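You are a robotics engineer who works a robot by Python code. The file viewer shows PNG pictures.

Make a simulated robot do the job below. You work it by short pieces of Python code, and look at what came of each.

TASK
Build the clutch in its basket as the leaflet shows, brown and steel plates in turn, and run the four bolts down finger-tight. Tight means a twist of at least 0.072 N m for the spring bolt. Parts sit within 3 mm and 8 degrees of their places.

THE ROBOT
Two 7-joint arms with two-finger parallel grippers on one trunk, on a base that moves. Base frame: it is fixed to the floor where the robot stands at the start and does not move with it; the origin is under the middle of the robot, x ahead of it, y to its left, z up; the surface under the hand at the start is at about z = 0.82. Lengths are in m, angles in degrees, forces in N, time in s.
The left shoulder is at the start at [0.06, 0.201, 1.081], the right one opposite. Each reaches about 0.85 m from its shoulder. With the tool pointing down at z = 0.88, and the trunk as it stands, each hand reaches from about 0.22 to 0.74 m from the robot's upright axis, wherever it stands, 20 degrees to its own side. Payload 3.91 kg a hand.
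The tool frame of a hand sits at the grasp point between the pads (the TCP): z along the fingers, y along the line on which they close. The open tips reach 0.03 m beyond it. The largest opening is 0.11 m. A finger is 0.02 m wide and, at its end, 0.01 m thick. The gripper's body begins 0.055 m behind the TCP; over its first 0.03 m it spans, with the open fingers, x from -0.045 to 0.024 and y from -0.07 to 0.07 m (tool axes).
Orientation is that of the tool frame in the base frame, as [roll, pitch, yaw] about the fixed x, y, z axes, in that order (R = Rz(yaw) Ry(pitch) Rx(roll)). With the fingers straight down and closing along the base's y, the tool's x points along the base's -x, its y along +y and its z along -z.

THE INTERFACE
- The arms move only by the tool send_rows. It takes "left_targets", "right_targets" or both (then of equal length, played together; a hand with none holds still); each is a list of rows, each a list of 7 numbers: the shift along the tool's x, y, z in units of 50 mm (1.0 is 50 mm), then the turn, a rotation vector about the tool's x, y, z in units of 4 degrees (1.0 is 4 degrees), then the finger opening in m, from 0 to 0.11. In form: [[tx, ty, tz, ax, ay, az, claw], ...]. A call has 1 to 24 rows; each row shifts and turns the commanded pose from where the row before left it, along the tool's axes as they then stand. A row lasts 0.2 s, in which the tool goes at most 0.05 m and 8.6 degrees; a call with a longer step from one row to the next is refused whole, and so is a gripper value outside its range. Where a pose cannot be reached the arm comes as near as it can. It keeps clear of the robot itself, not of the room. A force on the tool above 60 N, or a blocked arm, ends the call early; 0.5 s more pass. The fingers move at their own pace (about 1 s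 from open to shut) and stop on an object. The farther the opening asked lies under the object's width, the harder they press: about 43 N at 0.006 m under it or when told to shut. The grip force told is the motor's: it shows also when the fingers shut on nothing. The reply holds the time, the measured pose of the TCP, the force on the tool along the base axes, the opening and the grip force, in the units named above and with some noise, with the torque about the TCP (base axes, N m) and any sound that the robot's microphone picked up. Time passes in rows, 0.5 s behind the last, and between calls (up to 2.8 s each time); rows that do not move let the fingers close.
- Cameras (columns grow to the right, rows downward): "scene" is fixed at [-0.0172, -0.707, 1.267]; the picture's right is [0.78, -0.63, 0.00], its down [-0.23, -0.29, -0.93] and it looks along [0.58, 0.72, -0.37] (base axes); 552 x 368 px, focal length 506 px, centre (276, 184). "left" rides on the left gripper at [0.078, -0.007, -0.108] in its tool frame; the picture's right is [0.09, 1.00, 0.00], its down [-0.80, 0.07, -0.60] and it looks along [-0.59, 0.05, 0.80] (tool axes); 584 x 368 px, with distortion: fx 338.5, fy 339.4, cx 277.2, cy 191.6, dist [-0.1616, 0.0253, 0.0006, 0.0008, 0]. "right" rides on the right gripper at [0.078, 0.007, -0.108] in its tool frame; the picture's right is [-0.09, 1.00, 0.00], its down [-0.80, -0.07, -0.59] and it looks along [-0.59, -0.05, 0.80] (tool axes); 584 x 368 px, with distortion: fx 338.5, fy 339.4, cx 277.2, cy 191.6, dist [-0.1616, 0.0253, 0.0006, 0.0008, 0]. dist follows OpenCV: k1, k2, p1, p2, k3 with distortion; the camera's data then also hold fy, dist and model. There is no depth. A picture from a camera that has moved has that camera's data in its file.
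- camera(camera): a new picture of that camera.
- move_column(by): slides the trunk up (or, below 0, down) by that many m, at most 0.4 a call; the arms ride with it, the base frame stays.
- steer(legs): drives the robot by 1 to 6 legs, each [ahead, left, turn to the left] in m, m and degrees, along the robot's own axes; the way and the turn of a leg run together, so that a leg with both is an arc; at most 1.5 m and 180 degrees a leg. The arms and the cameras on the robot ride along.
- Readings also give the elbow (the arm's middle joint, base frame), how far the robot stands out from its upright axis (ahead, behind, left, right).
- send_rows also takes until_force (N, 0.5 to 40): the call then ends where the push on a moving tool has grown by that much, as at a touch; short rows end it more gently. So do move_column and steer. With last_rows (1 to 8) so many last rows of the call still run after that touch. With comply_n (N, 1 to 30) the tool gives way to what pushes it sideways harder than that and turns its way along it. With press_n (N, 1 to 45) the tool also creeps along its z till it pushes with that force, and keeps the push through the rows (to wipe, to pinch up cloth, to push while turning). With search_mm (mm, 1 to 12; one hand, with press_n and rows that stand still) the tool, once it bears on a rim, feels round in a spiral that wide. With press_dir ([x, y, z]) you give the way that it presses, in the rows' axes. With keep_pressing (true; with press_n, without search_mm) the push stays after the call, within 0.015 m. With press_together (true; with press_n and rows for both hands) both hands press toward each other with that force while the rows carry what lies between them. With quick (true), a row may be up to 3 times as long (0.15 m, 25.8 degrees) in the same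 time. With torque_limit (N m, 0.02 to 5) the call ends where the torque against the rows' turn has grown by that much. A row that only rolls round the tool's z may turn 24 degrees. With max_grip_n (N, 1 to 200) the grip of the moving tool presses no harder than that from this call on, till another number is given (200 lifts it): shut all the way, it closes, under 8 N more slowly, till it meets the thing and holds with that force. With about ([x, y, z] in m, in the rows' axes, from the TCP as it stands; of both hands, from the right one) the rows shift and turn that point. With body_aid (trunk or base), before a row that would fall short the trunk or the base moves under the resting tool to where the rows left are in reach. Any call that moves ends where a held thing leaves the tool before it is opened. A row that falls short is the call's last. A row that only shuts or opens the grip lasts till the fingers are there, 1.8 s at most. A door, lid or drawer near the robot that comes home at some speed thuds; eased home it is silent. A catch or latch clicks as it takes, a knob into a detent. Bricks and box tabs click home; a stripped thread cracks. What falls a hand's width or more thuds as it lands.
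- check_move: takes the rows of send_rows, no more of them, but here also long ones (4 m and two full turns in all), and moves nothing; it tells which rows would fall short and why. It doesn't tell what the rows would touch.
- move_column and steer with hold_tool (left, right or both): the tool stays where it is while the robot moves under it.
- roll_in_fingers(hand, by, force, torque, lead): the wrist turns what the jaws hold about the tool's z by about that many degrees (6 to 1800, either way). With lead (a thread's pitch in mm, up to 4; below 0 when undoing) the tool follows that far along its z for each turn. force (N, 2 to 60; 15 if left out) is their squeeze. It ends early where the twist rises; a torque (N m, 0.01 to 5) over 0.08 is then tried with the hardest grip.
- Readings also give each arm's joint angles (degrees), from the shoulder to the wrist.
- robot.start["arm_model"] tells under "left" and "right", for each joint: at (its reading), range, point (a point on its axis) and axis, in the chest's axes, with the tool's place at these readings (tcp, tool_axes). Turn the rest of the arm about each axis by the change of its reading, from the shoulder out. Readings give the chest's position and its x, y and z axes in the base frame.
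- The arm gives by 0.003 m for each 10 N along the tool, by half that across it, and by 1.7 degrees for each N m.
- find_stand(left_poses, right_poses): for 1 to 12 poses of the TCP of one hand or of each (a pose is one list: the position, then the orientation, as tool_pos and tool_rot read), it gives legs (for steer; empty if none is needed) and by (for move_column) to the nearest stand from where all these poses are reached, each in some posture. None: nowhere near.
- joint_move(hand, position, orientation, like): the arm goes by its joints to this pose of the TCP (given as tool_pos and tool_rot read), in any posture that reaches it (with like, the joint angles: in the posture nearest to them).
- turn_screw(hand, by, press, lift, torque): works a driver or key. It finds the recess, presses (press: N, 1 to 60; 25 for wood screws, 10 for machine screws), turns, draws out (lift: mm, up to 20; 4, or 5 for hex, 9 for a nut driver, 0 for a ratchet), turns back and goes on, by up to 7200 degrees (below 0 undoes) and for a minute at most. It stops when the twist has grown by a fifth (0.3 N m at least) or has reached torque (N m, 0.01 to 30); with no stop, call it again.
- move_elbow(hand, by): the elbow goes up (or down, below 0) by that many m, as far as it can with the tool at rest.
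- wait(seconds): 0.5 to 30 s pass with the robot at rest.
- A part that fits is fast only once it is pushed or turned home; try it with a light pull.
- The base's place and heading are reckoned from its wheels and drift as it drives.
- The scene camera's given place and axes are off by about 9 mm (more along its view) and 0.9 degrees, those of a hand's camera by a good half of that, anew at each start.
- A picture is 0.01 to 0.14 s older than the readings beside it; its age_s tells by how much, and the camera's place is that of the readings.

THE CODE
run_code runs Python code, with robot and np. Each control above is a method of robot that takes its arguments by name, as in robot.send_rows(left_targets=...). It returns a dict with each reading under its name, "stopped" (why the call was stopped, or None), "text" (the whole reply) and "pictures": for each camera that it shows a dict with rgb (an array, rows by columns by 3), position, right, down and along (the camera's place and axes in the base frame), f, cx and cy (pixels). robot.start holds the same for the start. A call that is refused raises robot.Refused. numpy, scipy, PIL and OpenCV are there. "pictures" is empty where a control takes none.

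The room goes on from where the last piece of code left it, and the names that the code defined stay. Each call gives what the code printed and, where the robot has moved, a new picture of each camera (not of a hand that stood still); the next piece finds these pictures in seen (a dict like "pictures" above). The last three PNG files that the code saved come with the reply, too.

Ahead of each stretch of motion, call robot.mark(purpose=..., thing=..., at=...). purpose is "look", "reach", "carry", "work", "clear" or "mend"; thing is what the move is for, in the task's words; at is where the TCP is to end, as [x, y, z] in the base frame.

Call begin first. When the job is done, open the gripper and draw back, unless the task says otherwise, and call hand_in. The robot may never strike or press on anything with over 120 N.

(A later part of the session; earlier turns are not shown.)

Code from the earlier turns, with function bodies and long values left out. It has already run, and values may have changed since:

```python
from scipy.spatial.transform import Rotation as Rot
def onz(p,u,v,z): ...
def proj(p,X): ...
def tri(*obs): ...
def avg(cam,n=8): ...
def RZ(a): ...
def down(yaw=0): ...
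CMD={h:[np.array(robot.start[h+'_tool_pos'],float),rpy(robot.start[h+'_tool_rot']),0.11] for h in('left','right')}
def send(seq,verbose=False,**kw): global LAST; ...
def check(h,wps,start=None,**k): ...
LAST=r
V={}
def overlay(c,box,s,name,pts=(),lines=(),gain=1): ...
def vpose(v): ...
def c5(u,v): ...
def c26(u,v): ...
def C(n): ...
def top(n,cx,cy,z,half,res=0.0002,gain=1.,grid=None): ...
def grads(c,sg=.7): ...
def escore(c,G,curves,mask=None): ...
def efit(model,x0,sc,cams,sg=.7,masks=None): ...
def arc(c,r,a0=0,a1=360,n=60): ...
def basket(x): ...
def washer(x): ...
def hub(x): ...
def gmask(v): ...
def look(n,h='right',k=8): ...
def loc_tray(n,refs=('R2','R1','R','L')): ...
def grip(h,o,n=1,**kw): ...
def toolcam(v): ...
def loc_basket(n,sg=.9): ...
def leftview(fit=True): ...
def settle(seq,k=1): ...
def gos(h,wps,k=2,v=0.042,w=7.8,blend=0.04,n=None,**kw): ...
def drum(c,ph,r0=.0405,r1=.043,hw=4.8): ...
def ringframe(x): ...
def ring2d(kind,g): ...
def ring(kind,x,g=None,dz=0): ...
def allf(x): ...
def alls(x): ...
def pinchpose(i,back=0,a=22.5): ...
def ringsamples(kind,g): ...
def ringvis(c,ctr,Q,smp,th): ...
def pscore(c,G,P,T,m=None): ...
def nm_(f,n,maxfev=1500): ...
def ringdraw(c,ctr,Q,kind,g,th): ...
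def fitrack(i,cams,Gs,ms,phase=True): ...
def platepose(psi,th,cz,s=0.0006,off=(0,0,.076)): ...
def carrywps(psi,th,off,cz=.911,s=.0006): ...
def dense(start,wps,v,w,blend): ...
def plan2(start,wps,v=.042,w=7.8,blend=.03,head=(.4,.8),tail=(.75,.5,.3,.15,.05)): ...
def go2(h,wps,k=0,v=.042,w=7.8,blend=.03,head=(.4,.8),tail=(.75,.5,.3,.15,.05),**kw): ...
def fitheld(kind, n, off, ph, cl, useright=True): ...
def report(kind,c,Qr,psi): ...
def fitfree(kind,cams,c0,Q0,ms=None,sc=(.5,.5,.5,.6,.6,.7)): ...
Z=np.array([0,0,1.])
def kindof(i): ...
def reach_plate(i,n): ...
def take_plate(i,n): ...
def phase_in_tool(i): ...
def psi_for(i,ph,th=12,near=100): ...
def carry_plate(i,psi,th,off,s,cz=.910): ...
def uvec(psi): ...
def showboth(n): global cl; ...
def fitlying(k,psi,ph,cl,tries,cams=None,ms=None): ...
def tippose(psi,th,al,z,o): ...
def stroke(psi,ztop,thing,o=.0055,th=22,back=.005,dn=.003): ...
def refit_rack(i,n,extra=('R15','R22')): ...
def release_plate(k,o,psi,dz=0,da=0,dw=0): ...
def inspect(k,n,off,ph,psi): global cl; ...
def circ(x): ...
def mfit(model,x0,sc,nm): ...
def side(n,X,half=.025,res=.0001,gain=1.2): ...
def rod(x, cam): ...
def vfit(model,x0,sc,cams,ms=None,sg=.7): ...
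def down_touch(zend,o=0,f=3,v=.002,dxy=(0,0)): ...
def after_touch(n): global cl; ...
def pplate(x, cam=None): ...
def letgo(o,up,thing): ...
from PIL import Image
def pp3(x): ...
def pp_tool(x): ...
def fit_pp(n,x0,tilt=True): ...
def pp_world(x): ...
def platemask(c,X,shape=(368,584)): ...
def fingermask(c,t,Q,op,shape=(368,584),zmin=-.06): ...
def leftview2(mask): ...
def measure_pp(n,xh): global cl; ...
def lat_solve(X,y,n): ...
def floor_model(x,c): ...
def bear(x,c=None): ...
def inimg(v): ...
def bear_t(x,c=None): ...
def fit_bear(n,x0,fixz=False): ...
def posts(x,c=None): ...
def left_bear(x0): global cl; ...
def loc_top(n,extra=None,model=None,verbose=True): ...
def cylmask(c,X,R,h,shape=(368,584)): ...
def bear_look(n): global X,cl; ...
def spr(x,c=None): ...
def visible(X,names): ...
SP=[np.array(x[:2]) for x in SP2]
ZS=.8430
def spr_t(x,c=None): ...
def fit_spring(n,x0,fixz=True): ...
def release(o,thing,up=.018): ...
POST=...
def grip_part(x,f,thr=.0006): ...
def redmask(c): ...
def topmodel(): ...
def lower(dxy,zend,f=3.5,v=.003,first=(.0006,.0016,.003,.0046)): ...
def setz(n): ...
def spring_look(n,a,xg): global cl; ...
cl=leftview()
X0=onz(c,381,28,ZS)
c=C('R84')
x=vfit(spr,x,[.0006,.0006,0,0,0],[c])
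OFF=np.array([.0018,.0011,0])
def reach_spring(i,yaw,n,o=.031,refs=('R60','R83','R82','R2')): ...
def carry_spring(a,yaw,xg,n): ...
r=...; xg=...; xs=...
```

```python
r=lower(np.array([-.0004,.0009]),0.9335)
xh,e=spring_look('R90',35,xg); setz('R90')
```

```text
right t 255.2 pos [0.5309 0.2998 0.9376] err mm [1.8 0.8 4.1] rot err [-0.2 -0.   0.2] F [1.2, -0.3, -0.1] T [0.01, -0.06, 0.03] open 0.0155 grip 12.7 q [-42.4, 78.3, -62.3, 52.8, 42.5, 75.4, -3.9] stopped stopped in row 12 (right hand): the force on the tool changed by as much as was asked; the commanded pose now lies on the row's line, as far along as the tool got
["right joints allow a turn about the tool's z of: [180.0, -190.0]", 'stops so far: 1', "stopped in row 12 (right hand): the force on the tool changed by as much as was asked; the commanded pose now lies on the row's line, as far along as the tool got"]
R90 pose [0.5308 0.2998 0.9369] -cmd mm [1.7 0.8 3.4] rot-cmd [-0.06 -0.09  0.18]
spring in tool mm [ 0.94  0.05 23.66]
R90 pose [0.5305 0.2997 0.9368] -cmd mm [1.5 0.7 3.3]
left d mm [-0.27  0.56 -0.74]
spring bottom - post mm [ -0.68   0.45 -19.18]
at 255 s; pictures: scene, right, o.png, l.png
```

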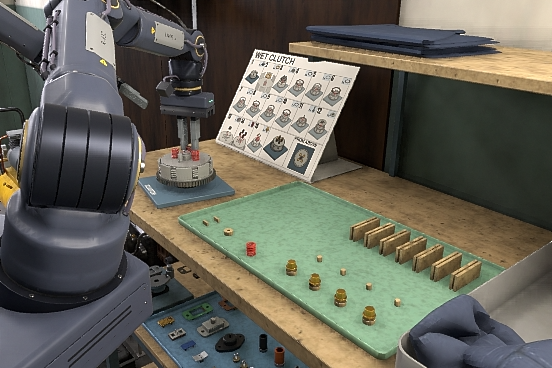

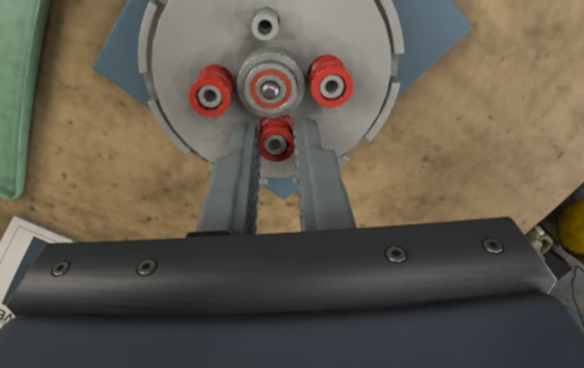

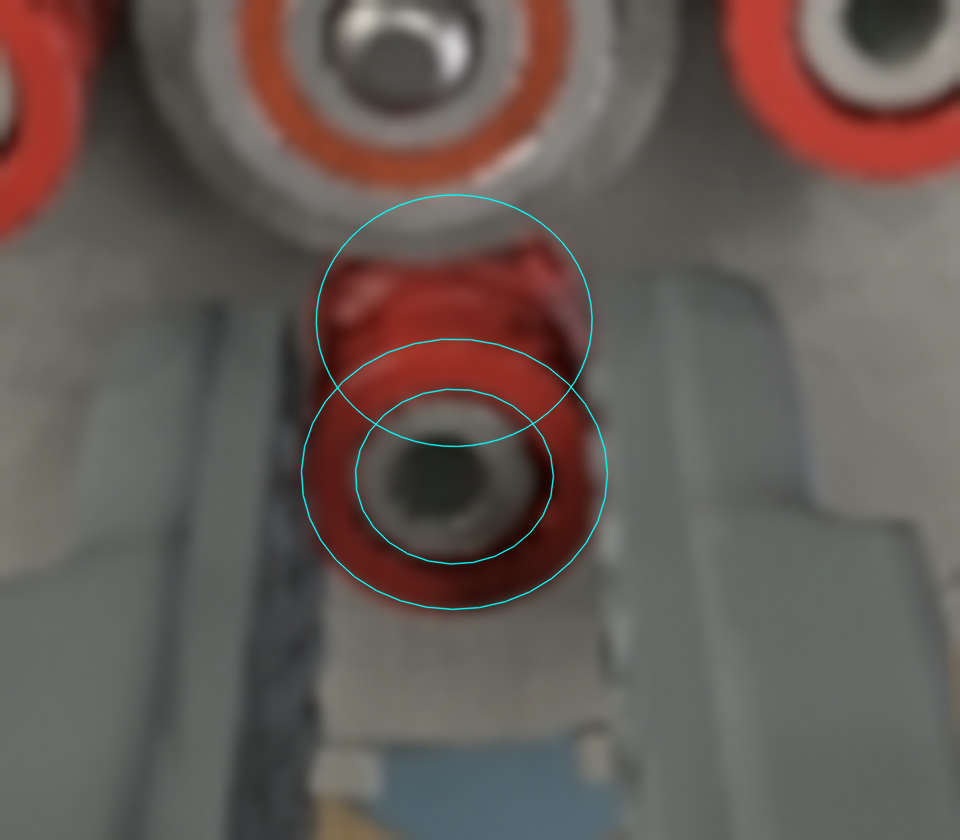

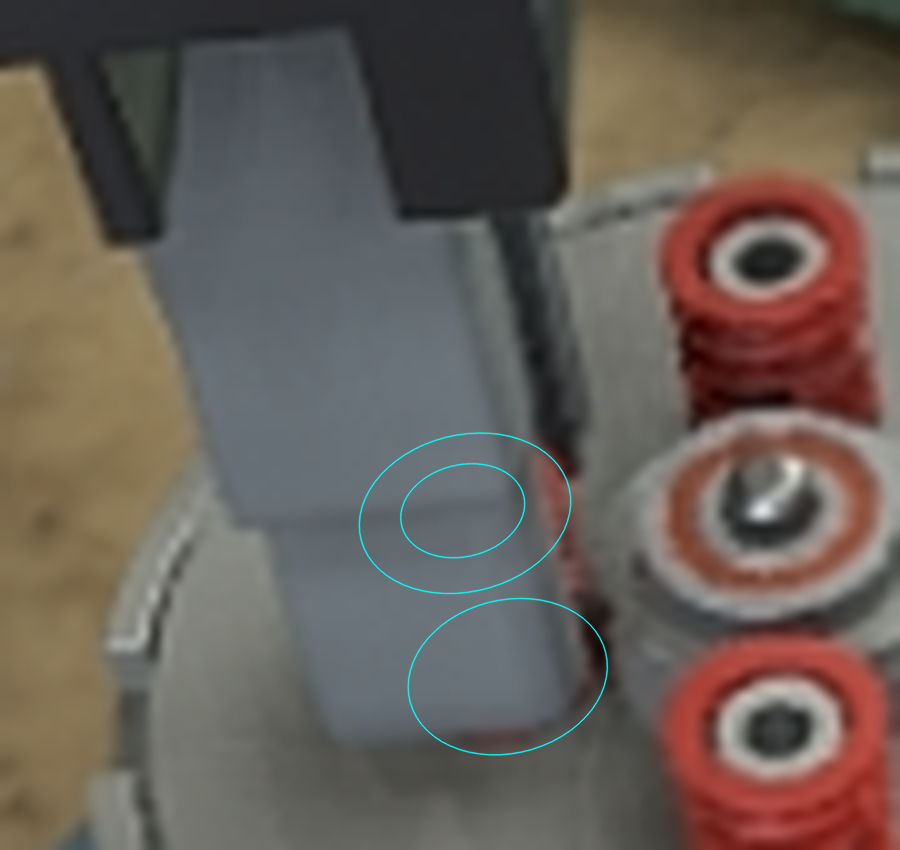

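```python
OFF=np.array([.0018,.0006,0])
def grip_part(x,f,thr=.001):
    p,Q,o=CMD['right']; d=np.array([x[0] if abs(x[0])>.002 else 0,x[1] if abs(x[1])>thr else 0,0])*.75
    if np.any(d):
        p1=p+Q.apply(d); return send({'right':[(p1,Q,o),(p1,Q,0)]},max_grip_n=f)
    return grip('right',0.0,max_grip_n=f)
r=release(.031,'spring')
if not r['stopped']:
    xs,ok=reach_spring(0,40,'R91',refs=('R2','R87','R82','R1'))
    if not LAST['stopped'] and ok and np.abs(xs[:2]).max()<.003:
        r=grip_part(xs,16); look('R92'); xg=fit_spring('R92',[xs[0],0,xs[2]]); xg[1]=0
        Image.fromarray(V['R91']['rgb']).resize((1168,736),Image.LANCZOS).save('/tmp/r91.png')
        if r['right_opening']>.013: xh,e=carry_spring(215,35,xg,'R93')
```

```text
right t 257.7 pos [0.5314 0.3006 0.9551] err mm [2.3 1.6 0.3] rot err [-0.3  0.   0.2] F [-0.4, 0.0, -0.3] T [0.01, 0.01, 0.02] open 0.0316 grip 0.0 q [-42.5, 77.0, -62.5, 51.4, 41.5, 77.6, -3.1] stopped None
["right joints allow a turn about the tool's z of: [180.0, -190.0]", 'stops so far: 1']
right t 261.5 pos [ 0.4479 -0.0572  0.8645] err mm [ 1.8  2.2 -0.7] rot err [0.2 0.1 0.2] F [-0.7, -0.8, 0.4] T [-0.03, 0.01, 0.02] open 0.0316 grip 0.1 q [-31.8, 45.9, -58.3, 124.2, 42.6, 28.0, -62.6] stopped None
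["right joints allow a turn about the tool's z of: [260.0, -200.0]", 'stops so far: 1']
R91 45 res 0.56 pose [ 0.4469 -0.0588  0.8654] -cmd mm [0.9 0.6 0.2] rot-cmd [0.14 0.13 0.15]
spring in tool mm [-0.73 -0.24 22.4 ]
red share 1.0
right t 263.4 pos [ 0.4478 -0.0576  0.8648] err mm [ 1.7  1.8 -0.4] rot err [0.2 0.1 0.2] F [-0.4, -1.3, 1.1] T [0.02, 0.04, 0.0] open 0.0162 grip 12.6 q [-32.3, 46.3, -59.1, 124.3, 43.8, 28.4, -63.7] stopped None
["right joints allow a turn about the tool's z of: [260.0, -200.0]", 'stops so far: 1']
spring in tool mm [-0.65 -0.06 22.4 ]
right t 268.9 pos [0.4899 0.2675 0.9587] err mm [ 2.6 -1.6  0.5] rot err [-0.   0.4 -0.2] F [0.8, -0.8, -0.4] T [-0.02, 0.0, -0.01] open 0.0162 grip 13.1 q [-51.1, 71.9, -63.4, 68.9, 41.8, 71.4, -7.6] stopped None
["right joints allow a turn about the tool's z of: [190.0, -210.0]", 'stops so far: 1']
R93 pose [0.4903 0.2681 0.9581] -cmd mm [ 3.  -1.  -0.1] rot-cmd [ 0.09  0.29 -0.18]
spring in tool mm [-1.01 -0.39 22.4 ]
R93 pose [0.4902 0.268  0.958 ] -cmd mm [ 2.8 -1.1 -0.2]
left d mm [-0.36  0.58 -0.67]
spring bottom - post mm [ 1.14 -1.42  3.29]
at 269 s; pictures: scene, right, r91.png, o.png, l.png
```

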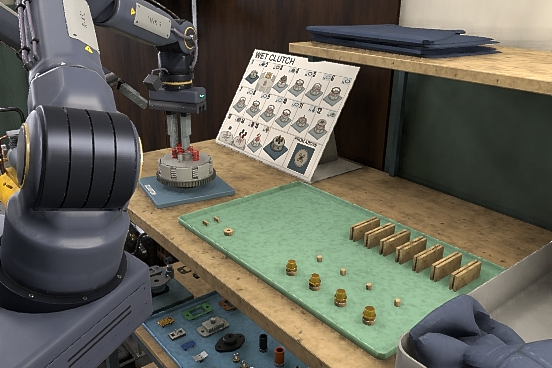

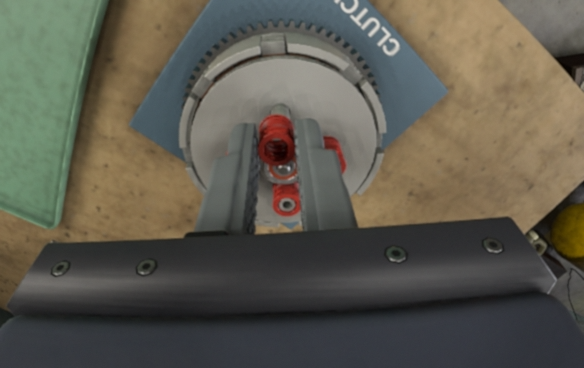

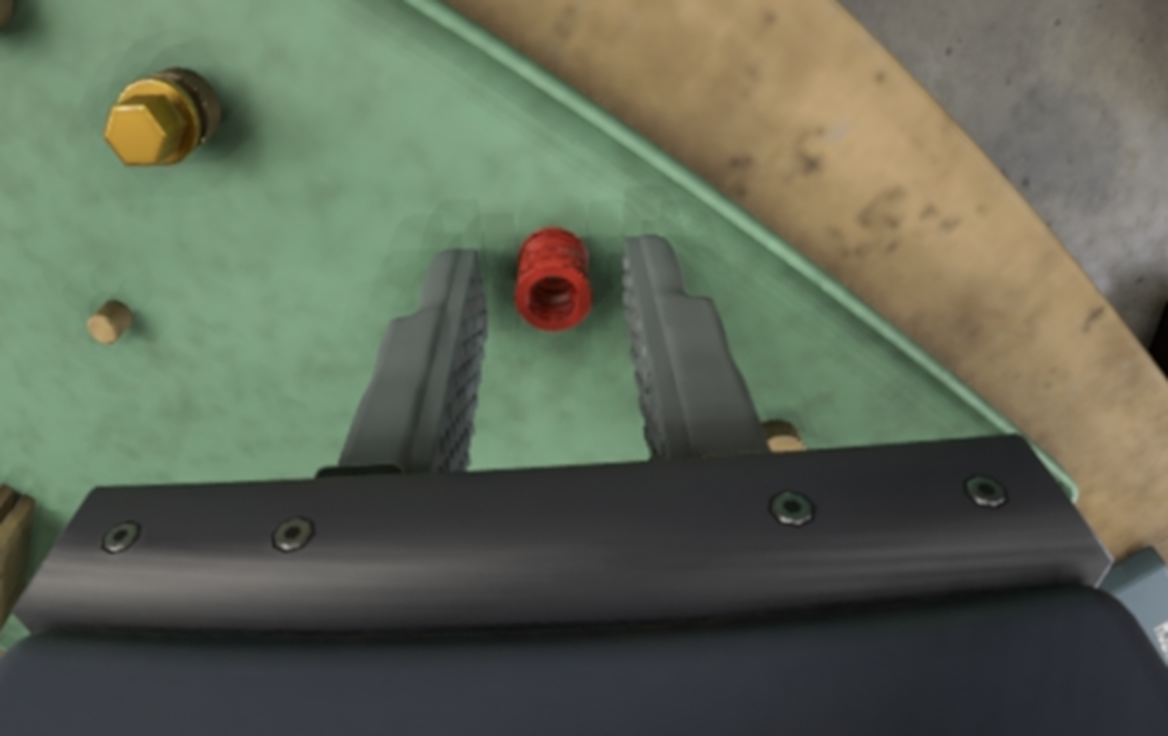

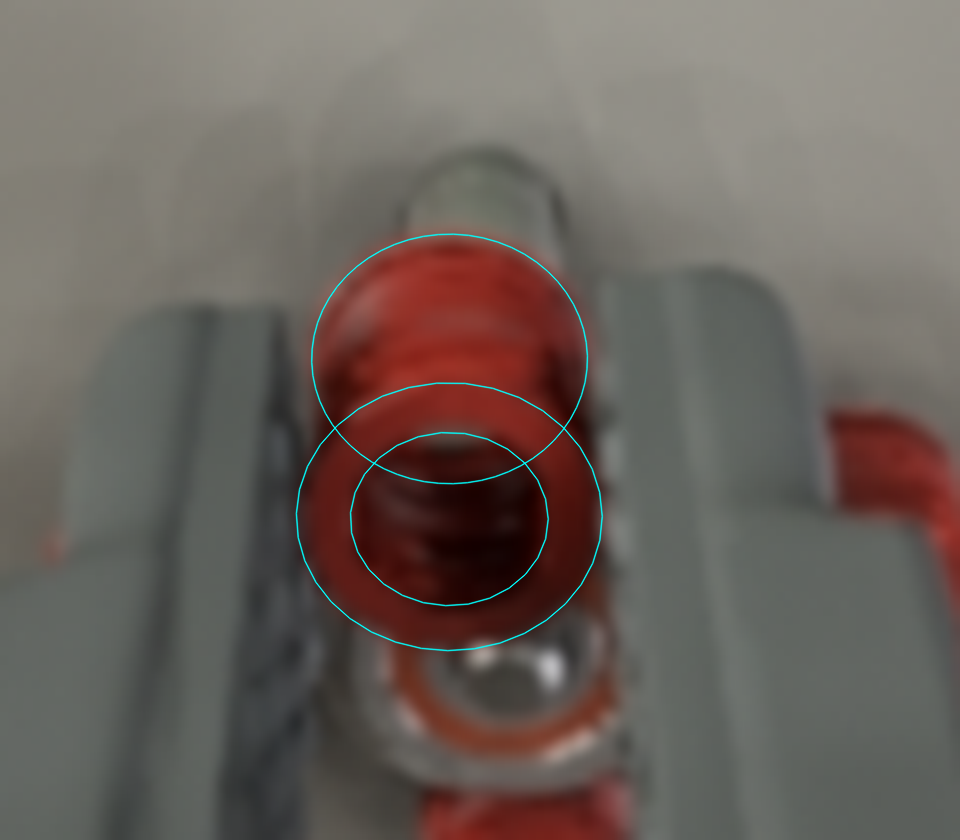

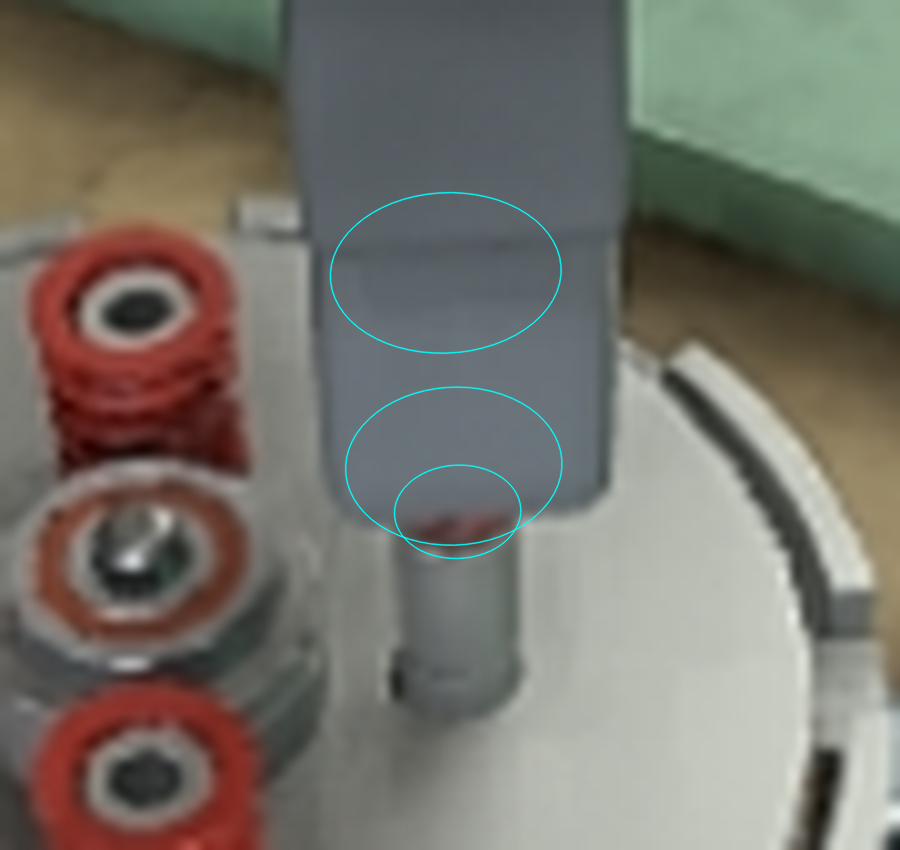

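```python
p,Q=CMD['right'][:2]; p1=p+[-.0005,.0010,-.0016]
r=send({'right':[(p+(p1-p)*.6,Q,0),(p1,Q,0)]})
xh,e=spring_look('R94',215,xg); t,Q=vpose(V['R94']); e=t+Q.apply(xg+[0,0,.0198])-POST[215]; print(e*1e3)
if np.abs(e[:2]).max()<.0012:
    r=lower(-e[:2]*.8,0.933,first=(.0003,.0012,.0026,.0046)); xh,e=spring_look('R95',215,xg); setz('R95')
```

```text
right t 269.8 pos [0.4887 0.2699 0.9567] err mm [ 1.9 -0.2  0.1] rot err [ 0.1  0.2 -0.1] F [0.9, 0.1, -0.6] T [0.0, -0.01, 0.03] open 0.0162 grip 12.9 q [-51.3, 72.0, -63.2, 69.1, 41.9, 70.9, -7.4] stopped None
["right joints allow a turn about the tool's z of: [190.0, -210.0]", 'stops so far: 1']
R94 pose [0.489  0.27   0.9561] -cmd mm [ 2.2 -0.1 -0.5] rot-cmd [ 0.14  0.13 -0.14]
spring in tool mm [-1.11 -0.44 22.4 ]
R94 pose [0.4889 0.2699 0.9561] -cmd mm [ 2.1 -0.1 -0.5]
left d mm [-0.32  0.56 -0.73]
spring bottom - post mm [0.07 0.63 1.35]
[-0.305   0.3676  1.3527]
right t 272.6 pos [0.4892 0.27   0.9357] err mm [2.1 0.2 2.7] rot err [-0.3  0.  -0.2] F [-0.4, 0.1, 0.7] T [0.0, -0.03, -0.03] open 0.0162 grip 12.4 q [-50.5, 73.6, -61.8, 69.5, 42.1, 68.8, -7.5] stopped stopped in row 11 (right hand): the force on the tool changed by as much as was asked; the commanded pose now lies on the row's line, as far along as the tool got
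["right joints allow a turn about the tool's z of: [190.0, -210.0]", 'stops so far: 1', "stopped in row 11 (right hand): the force on the tool changed by as much as was asked; the commanded pose now lies on the row's line, as far along as the tool got"]
R95 pose [0.4889 0.2704 0.9358] -cmd mm [1.9 0.6 2.8] rot-cmd [-0.32  0.18  0.  ]
spring in tool mm [-0.7  -0.94 22.4 ]
R95 pose [0.4888 0.2704 0.9357] -cmd mm [1.8 0.6 2.7]
left d mm [-0.37  0.57 -0.76]
spring bottom - post mm [ -0.37   0.48 -18.99]
at 273 s; pictures: scene, right, o.png, l.png
```

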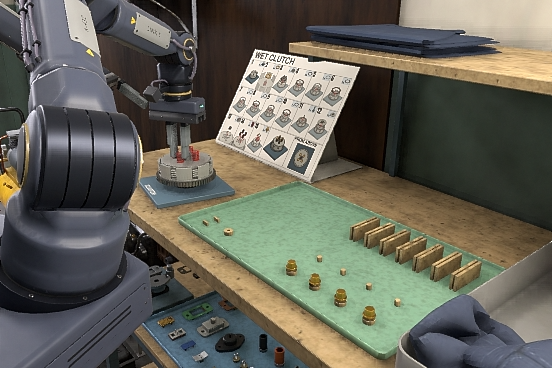

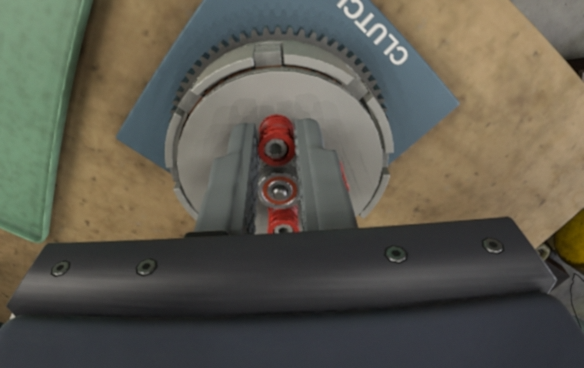

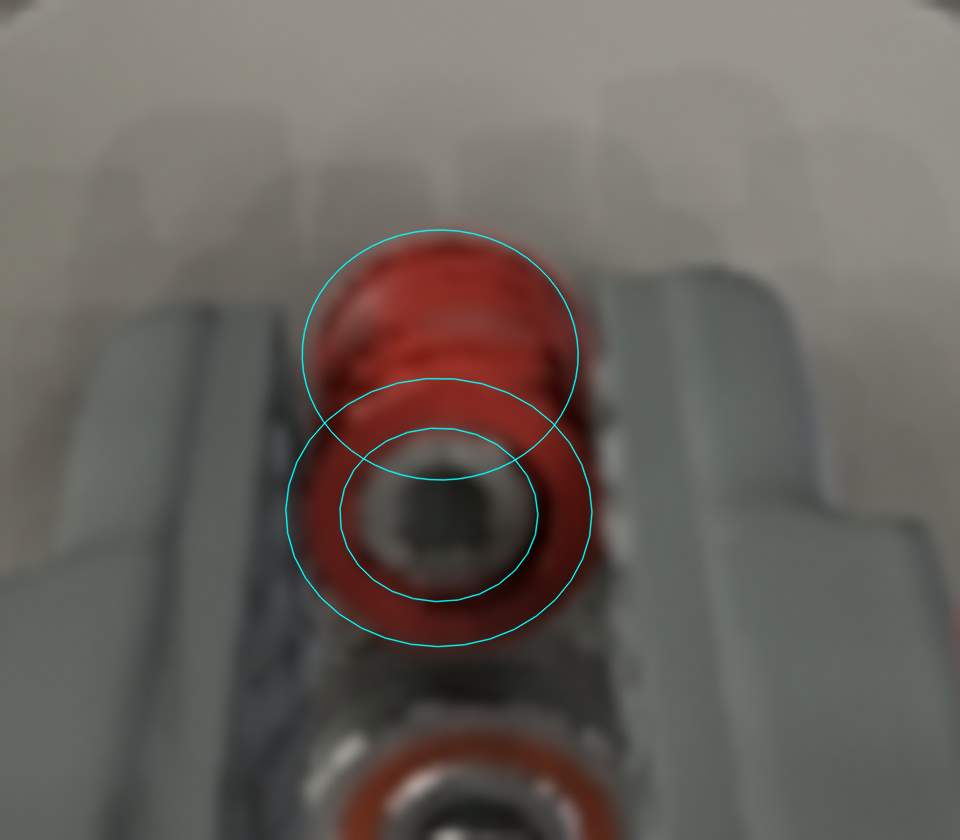

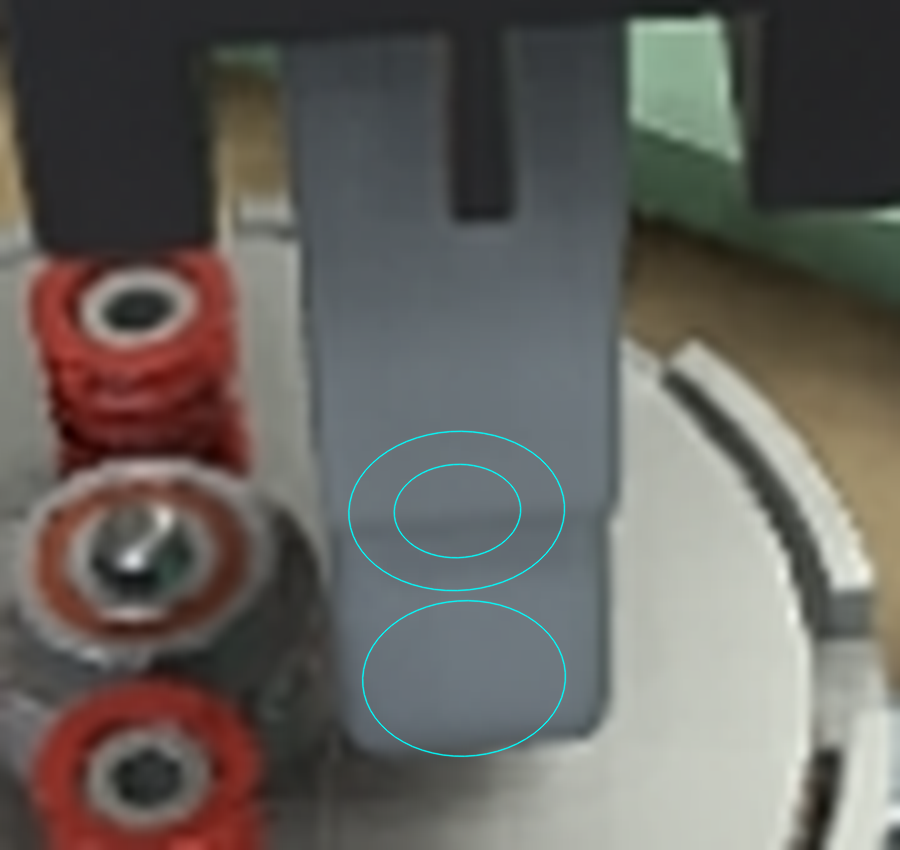

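```python
def hexa(c,r,ph,n=7):
    a=np.radians(ph+30+60*np.arange(7)); P=np.array(c)+r*np.c_[np.cos(a),np.sin(a),0*a]   # ph: azimuth of a flat's normal
    return [P[i]+(P[i+1]-P[i])*np.linspace(.08,.92,n)[:,None] for i in range(6)]
X=np.array([.467,-.15,.852])
print(visible(X,[n for n in V if n[0] in 'RL'])[:12])
V['S3']['rgb']=avg('scene',12)['rgb']; cs=C('S3')
a=overlay(C('R91'),(35,15,125,105),10,None); 
u=proj(cs,X[None])[0].astype(int); b=overlay(cs,(u[0]-18,u[1]-10,u[0]+18,u[1]+26),25,None)
Image.fromarray(np.hstack([a,b])).save('/tmp/o.png')
ims=[]
for n in ['R2','R3','R4','R5','R6','R7']:
    c=C(n); u=proj(c,X[None])[0].astype(int); ims.append(overlay(c,(u[0]-50,u[1]-50,u[0]+50,u[1]+50),3,None))
Image.fromarray(np.hstack(ims)).save('/tmp/o2.png')
```

```text
[(np.float64(0.101), 'R4'), (np.float64(0.108), 'R3'), (np.float64(0.119), 'R92'), (np.float64(0.12), 'R91'), (np.float64(0.377), 'L'), (np.float64(0.456), 'R')]
at 273 s; pictures: o.png, o2.png
```

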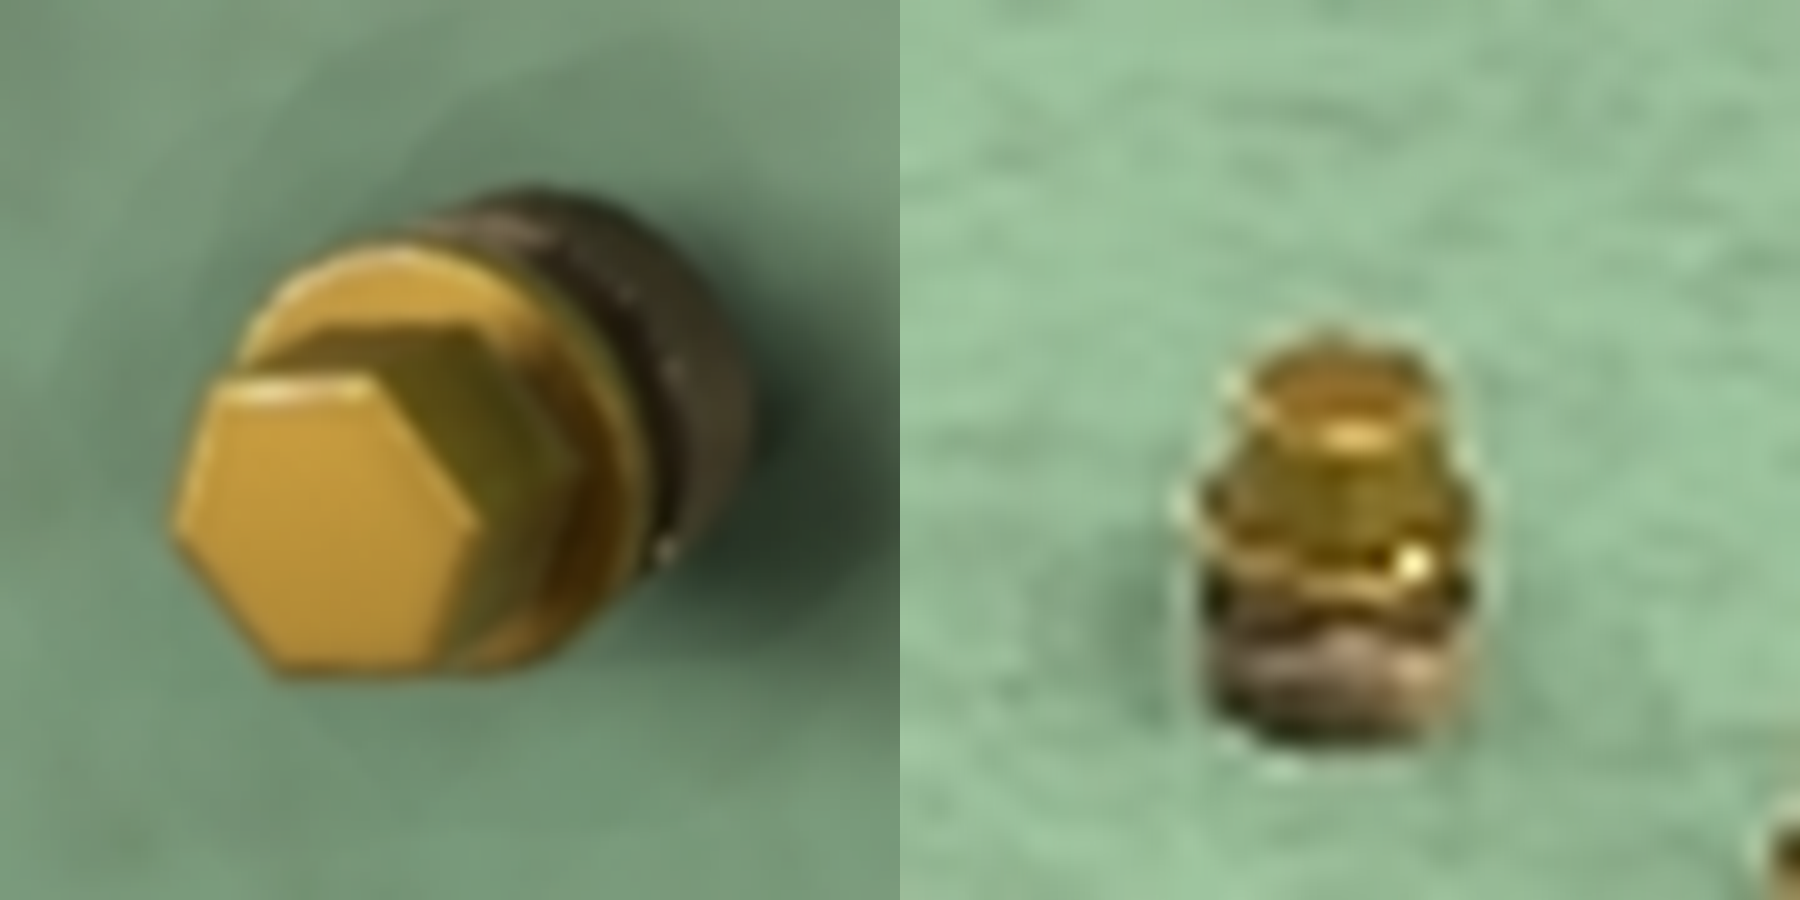

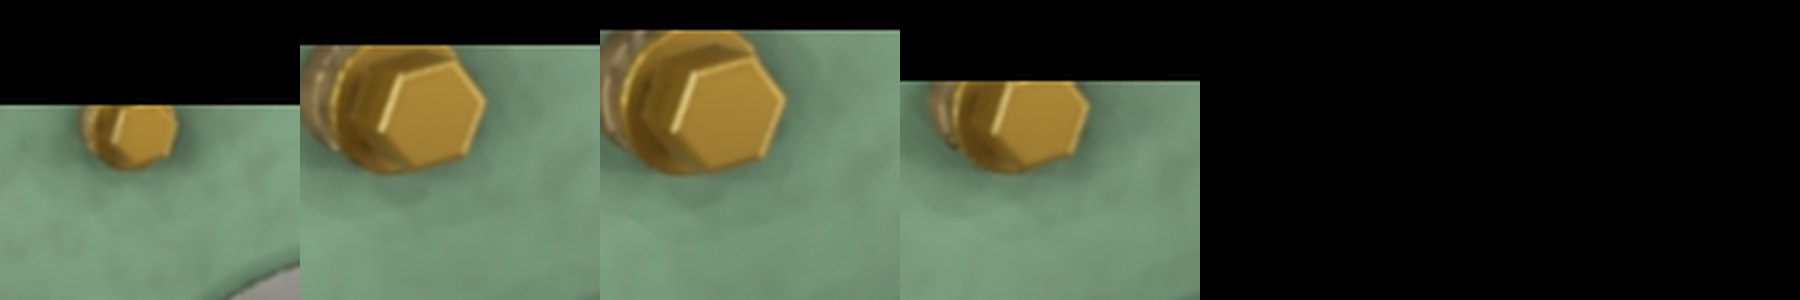

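```python
c91=C('R91'); c4=C('R4'); c3=C('R3')
px=lambda a,b:(35+(a+.5)/10-.5,15+(b+.5)/10-.5)
u4=proj(c4,X[None])[0].astype(int)
Xc,res=tri((c91,*px(328,525)),(c4,u4[0]-50+(728-600)/3,u4[1]-50+114/3)); print(Xc,res)
P=np.array([onz(c91,*px(*q),Xc[2]) for q in [(215,380),(378,373),(485,525),(430,675),(275,682),(170,530)]]); ce=P.mean(0); print(ce,np.linalg.norm(P-ce,axis=1),np.degrees(np.arctan2(*(P-ce)[:,1::-1].T))%60)
ph0=np.mean(np.degrees(np.arctan2(*(P-ce)[:,1::-1].T))%60)-30
def facing(curves,ctr,cam,keep=True,thr=0):
    out=[]
    for cu in curves:
        n=cu.mean(0)-ctr; n[2]=0; d=cam['position']-cu.mean(0); d[2]=0
        if n@d/np.linalg.norm(n)/np.linalg.norm(d)>thr: out.append(cu)
    return out
def bolt(x,cam):  # cx,cy,ztop,phase,r hex,head h,flange R,flange t
    c=np.array(x[:3]); f=c-Z*x[5]; d=cam['position']-c; az=np.degrees(np.arctan2(d[1],d[0]))
    return hexa(c,x[4],x[3])+facing(hexa(f,x[4],x[3]),f,cam,thr=.2)+[arc(f,x[6],az-110,az+110,30)]+([arc(f-Z*x[7],x[6],az-60,az+60,16)] if x[7]>0 else [])
ns=['R91','R92','R3','R4','R5']
B1=vfit(bolt,[ce[0],ce[1],Xc[2],ph0,.0075,.010,.0095,.002],[.0003,.0003,.0004,1,.0002,.0006,.0003,.0004],[C(n) for n in ns],[inimg(V[n]) for n in ns]); print(np.round(B1,5))
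a=overlay(c91,(35,15,125,105),10,None,lines=bolt(B1,c91)+[arc(np.r_[B1[:2],.8232],.009),arc(np.r_[B1[:2],.8312],.009)])
b=overlay(cs,(u[0]-18,u[1]-10,u[0]+18,u[1]+26) if False else tuple(np.r_[proj(cs,X[None])[0].astype(int)+[-18,-10],proj(cs,X[None])[0].astype(int)+[18,26]]),25,None,lines=bolt(B1,cs)+[arc(np.r_[B1[:2],.8232],.009),arc(np.r_[B1[:2],.8312],.009)])
Image.fromarray(np.hstack([a,b])).save('/tmp/o.png')
```

```text
[ 0.464  -0.1505  0.8447] [0.0002, 0.0002]
[ 0.464  -0.1507  0.8447] [0.0072 0.0074 0.0073 0.0071 0.0075 0.0071] [1.2498 0.3713 2.3041 0.4659 0.9334 0.9601]
[  0.4642  -0.1499   0.8442 -27.345    0.0073   0.009    0.0092   0.001 ]
at 273 s; pictures: o.png
```

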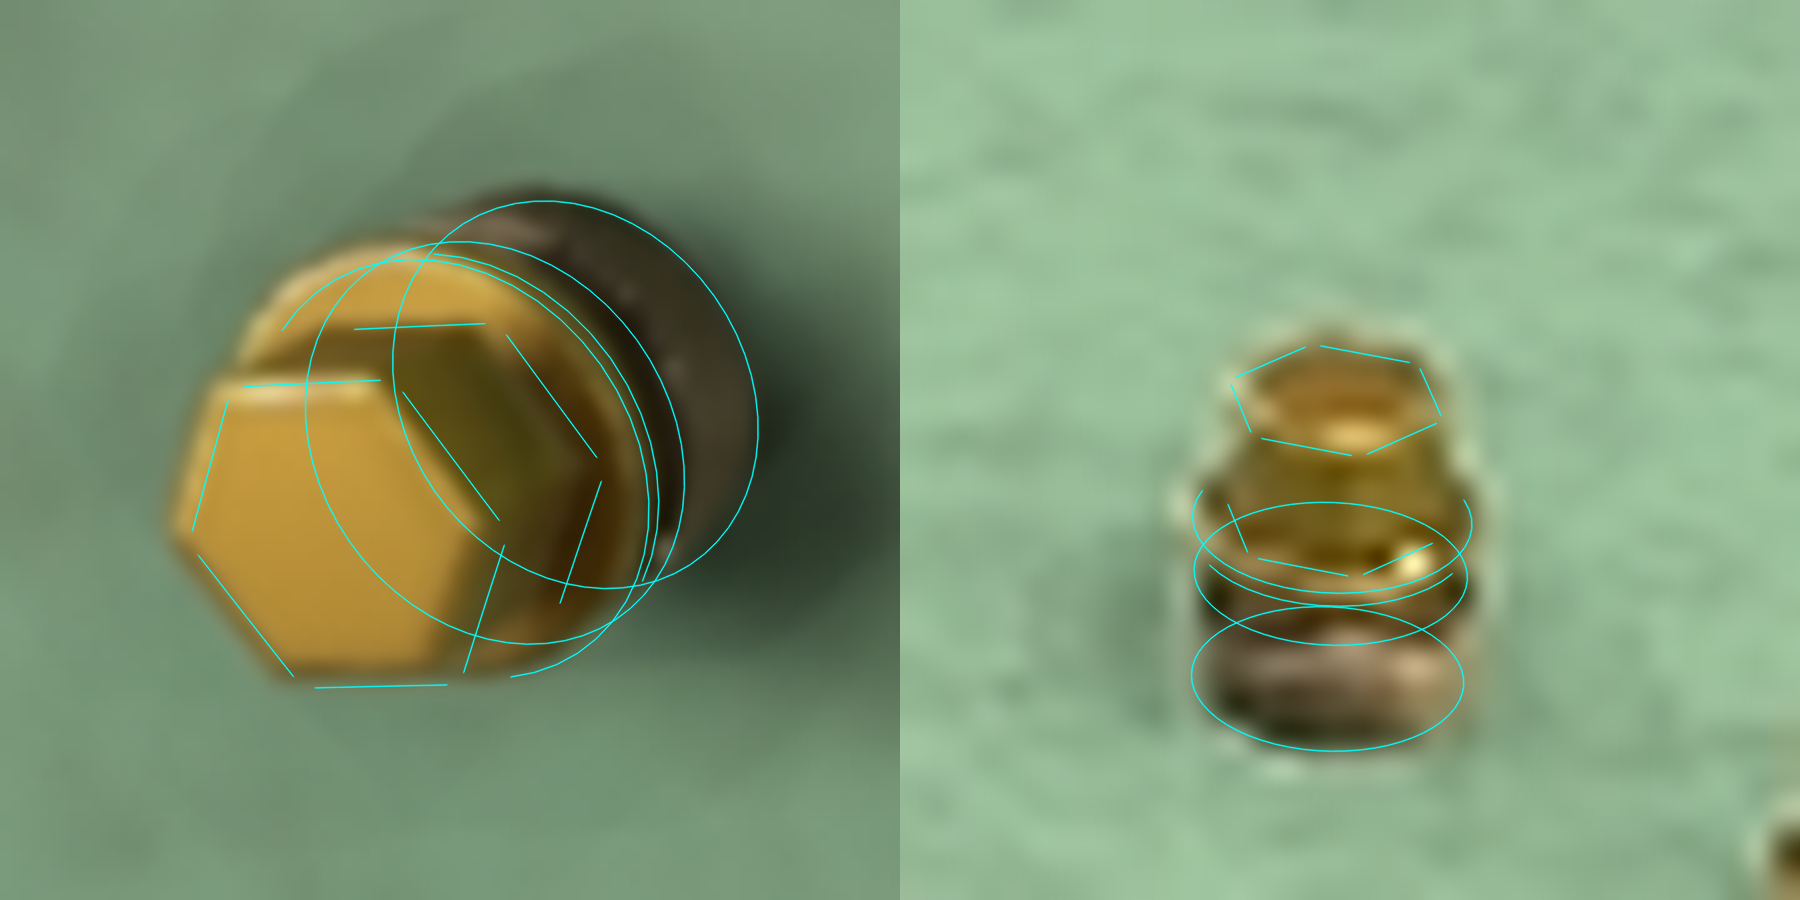

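```python
B1=np.array([.4640,-.1504,.8448,-29.,.0074,.009,.0093,.0015])
BT=[]
for k in range(4):
    x0=B1.copy(); x0[1]-=.0548*k; x0[0]+=.0009*k
    cams=[C('R'),cs]
    f=lambda x,c:bolt(x,c)
    best=None
    for ph in(-29,-9,11):
        x0[3]=ph; x=vfit(f,x0,[.0006,.0006,0,4,0,0,0,0],cams); sc=sum(escore(c,grads(c,.7),bolt(x,c)) for c in cams)
        if best is None or sc>best[0]: best=(sc,x)
    BT.append(best[1]); print(np.round(best[1][:4],4))
ims=[top('R',b[0],b[1],.8448,.015,res=.0001,gain=1.1) for b in BT]; ims2=[top(cs,b[0],b[1],.8448,.015,res=.0001,gain=1.1) for b in BT]
Image.fromarray(np.vstack([np.hstack(ims),np.hstack(ims2)])).save('/tmp/t.png')
for q in[(150,151),(180,146),(214,141),(380,170),(133,185)]: print(q,onz(cs,*q,.82))
print('left wrist',CMD['left'][0]-.205*CMD['left'][1].apply([0,0,1]),proj(cs,(CMD['left'][0]-.205*CMD['left'][1].apply([0,0,1]))[None]),'cam',cl['position'])
Image.fromarray(np.hstack([V[n]['rgb'] for n in('L','L1','L2')])).save('/tmp/o.png')
Image.fromarray(np.hstack([V[n]['rgb'] for n in('L3','L4','L5')])).save('/tmp/o2.png')
```

```text
[  0.4638  -0.1507   0.8448 -28.6931]
[ 0.4656 -0.2063  0.8448  4.0361]
[  0.467   -0.2609   0.8448 -16.0593]
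[  0.4691  -0.3164   0.8448 -28.5722]
(150, 151) [0.5645 0.5937 0.82  ]
(180, 146) [0.656  0.5869 0.82  ]
(214, 141) [0.7637 0.5728 0.82  ]
(380, 170) [0.9767 0.1014 0.82  ]
(133, 185) [0.4191 0.3768 0.82  ]
left wrist [0.3153 0.5392 1.1128] [[48.2408 53.2441]] cam [0.3835 0.4331 1.1148]
at 273 s; pictures: t.png, o.png, o2.png
```

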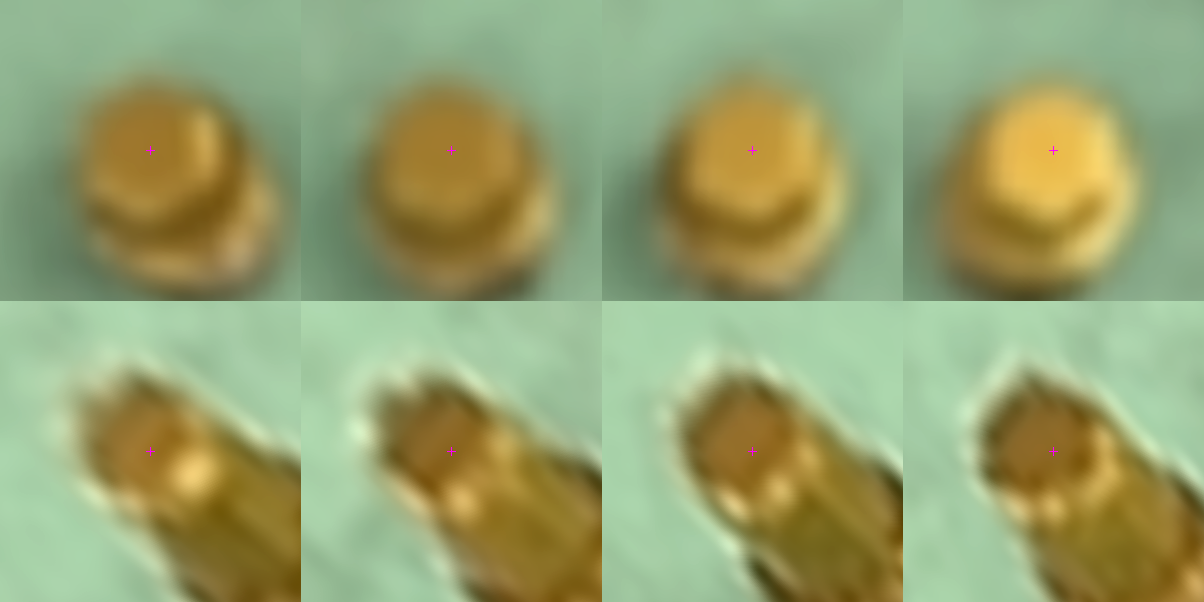

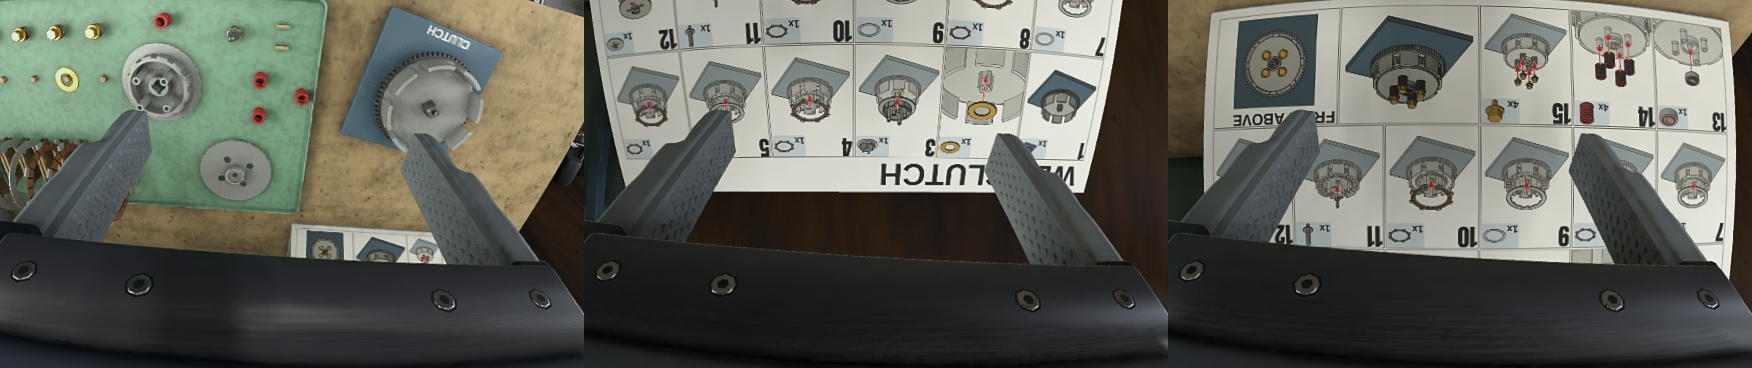

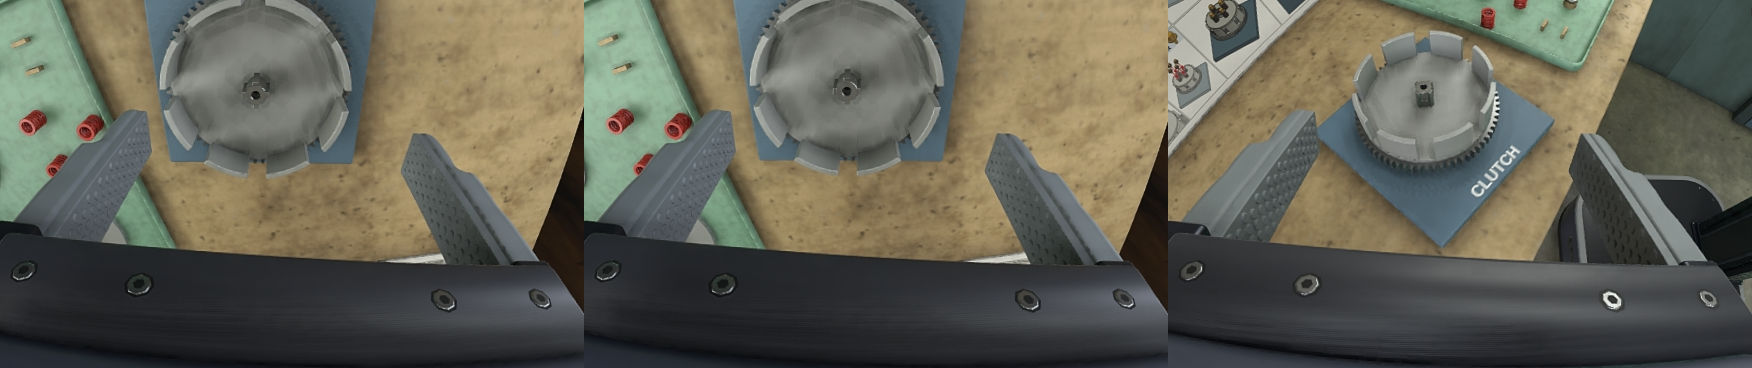

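```python
im=Image.fromarray(V['L2']['rgb']).crop((40,0,584,135)).rotate(180); im.resize((int(544*3.5),int(135*3.5)),Image.LANCZOS).save('/tmp/o.png')
T0=np.array([.510,.2845,.915]); pl,Ql,ol=CMD['left']; cpos=cl['position']
d=cpos-T0; dh=np.r_[d[:2],0]/np.linalg.norm(d[:2]); ax=np.cross(Z,dh)
Rm=RZ(13)*Rot.from_rotvec(ax*np.radians(7)); dn=Rm.apply(d/np.linalg.norm(d))
pl2=T0+Rm.apply(pl-T0)+dn*.035; Ql2=Rm*Ql
print('new left',pl2,'cam',T0+Rm.apply(d)+dn*.035,'wrist',pl2-.205*Ql2.apply([0,0,1]))
for s in(1,-1):
    tip=pl2+Ql2.apply([0,s*.06,.03]); print(tip,[round(float(np.linalg.norm((tip-POST[a])[:2])),3) for a in POST])
check('left',[(pl2,Ql2,.11)])
for k in range(4): BT[k][3]=-28.7
BT[1][:2]=[.4656,-.2058]; BT[0][:2]=B1[:2]
Qb=down(61.3)
print(check('right',[(CMD['right'][0]+Z*.03,CMD['right'][1],.03),(np.r_[BT[0][:2],.93],Qb,.03),(np.r_[BT[0][:2],.868],Qb,.03),(np.r_[BT[3][:2],.868],Qb,.03)])['text'])
```

```text
new left [0.3605 0.3906 1.0104] cam [0.3129 0.4308 1.1114] wrist [0.2236 0.5182 1.0942]
[0.3373 0.3311 0.9896] [0.196, 0.161, 0.164, 0.199]
[0.4237 0.4127 1.0065] [0.156, 0.13, 0.157, 0.18]
every row is in reach
every row is in reach
every row is in reach
at 273 s; pictures: scene, o.png
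```

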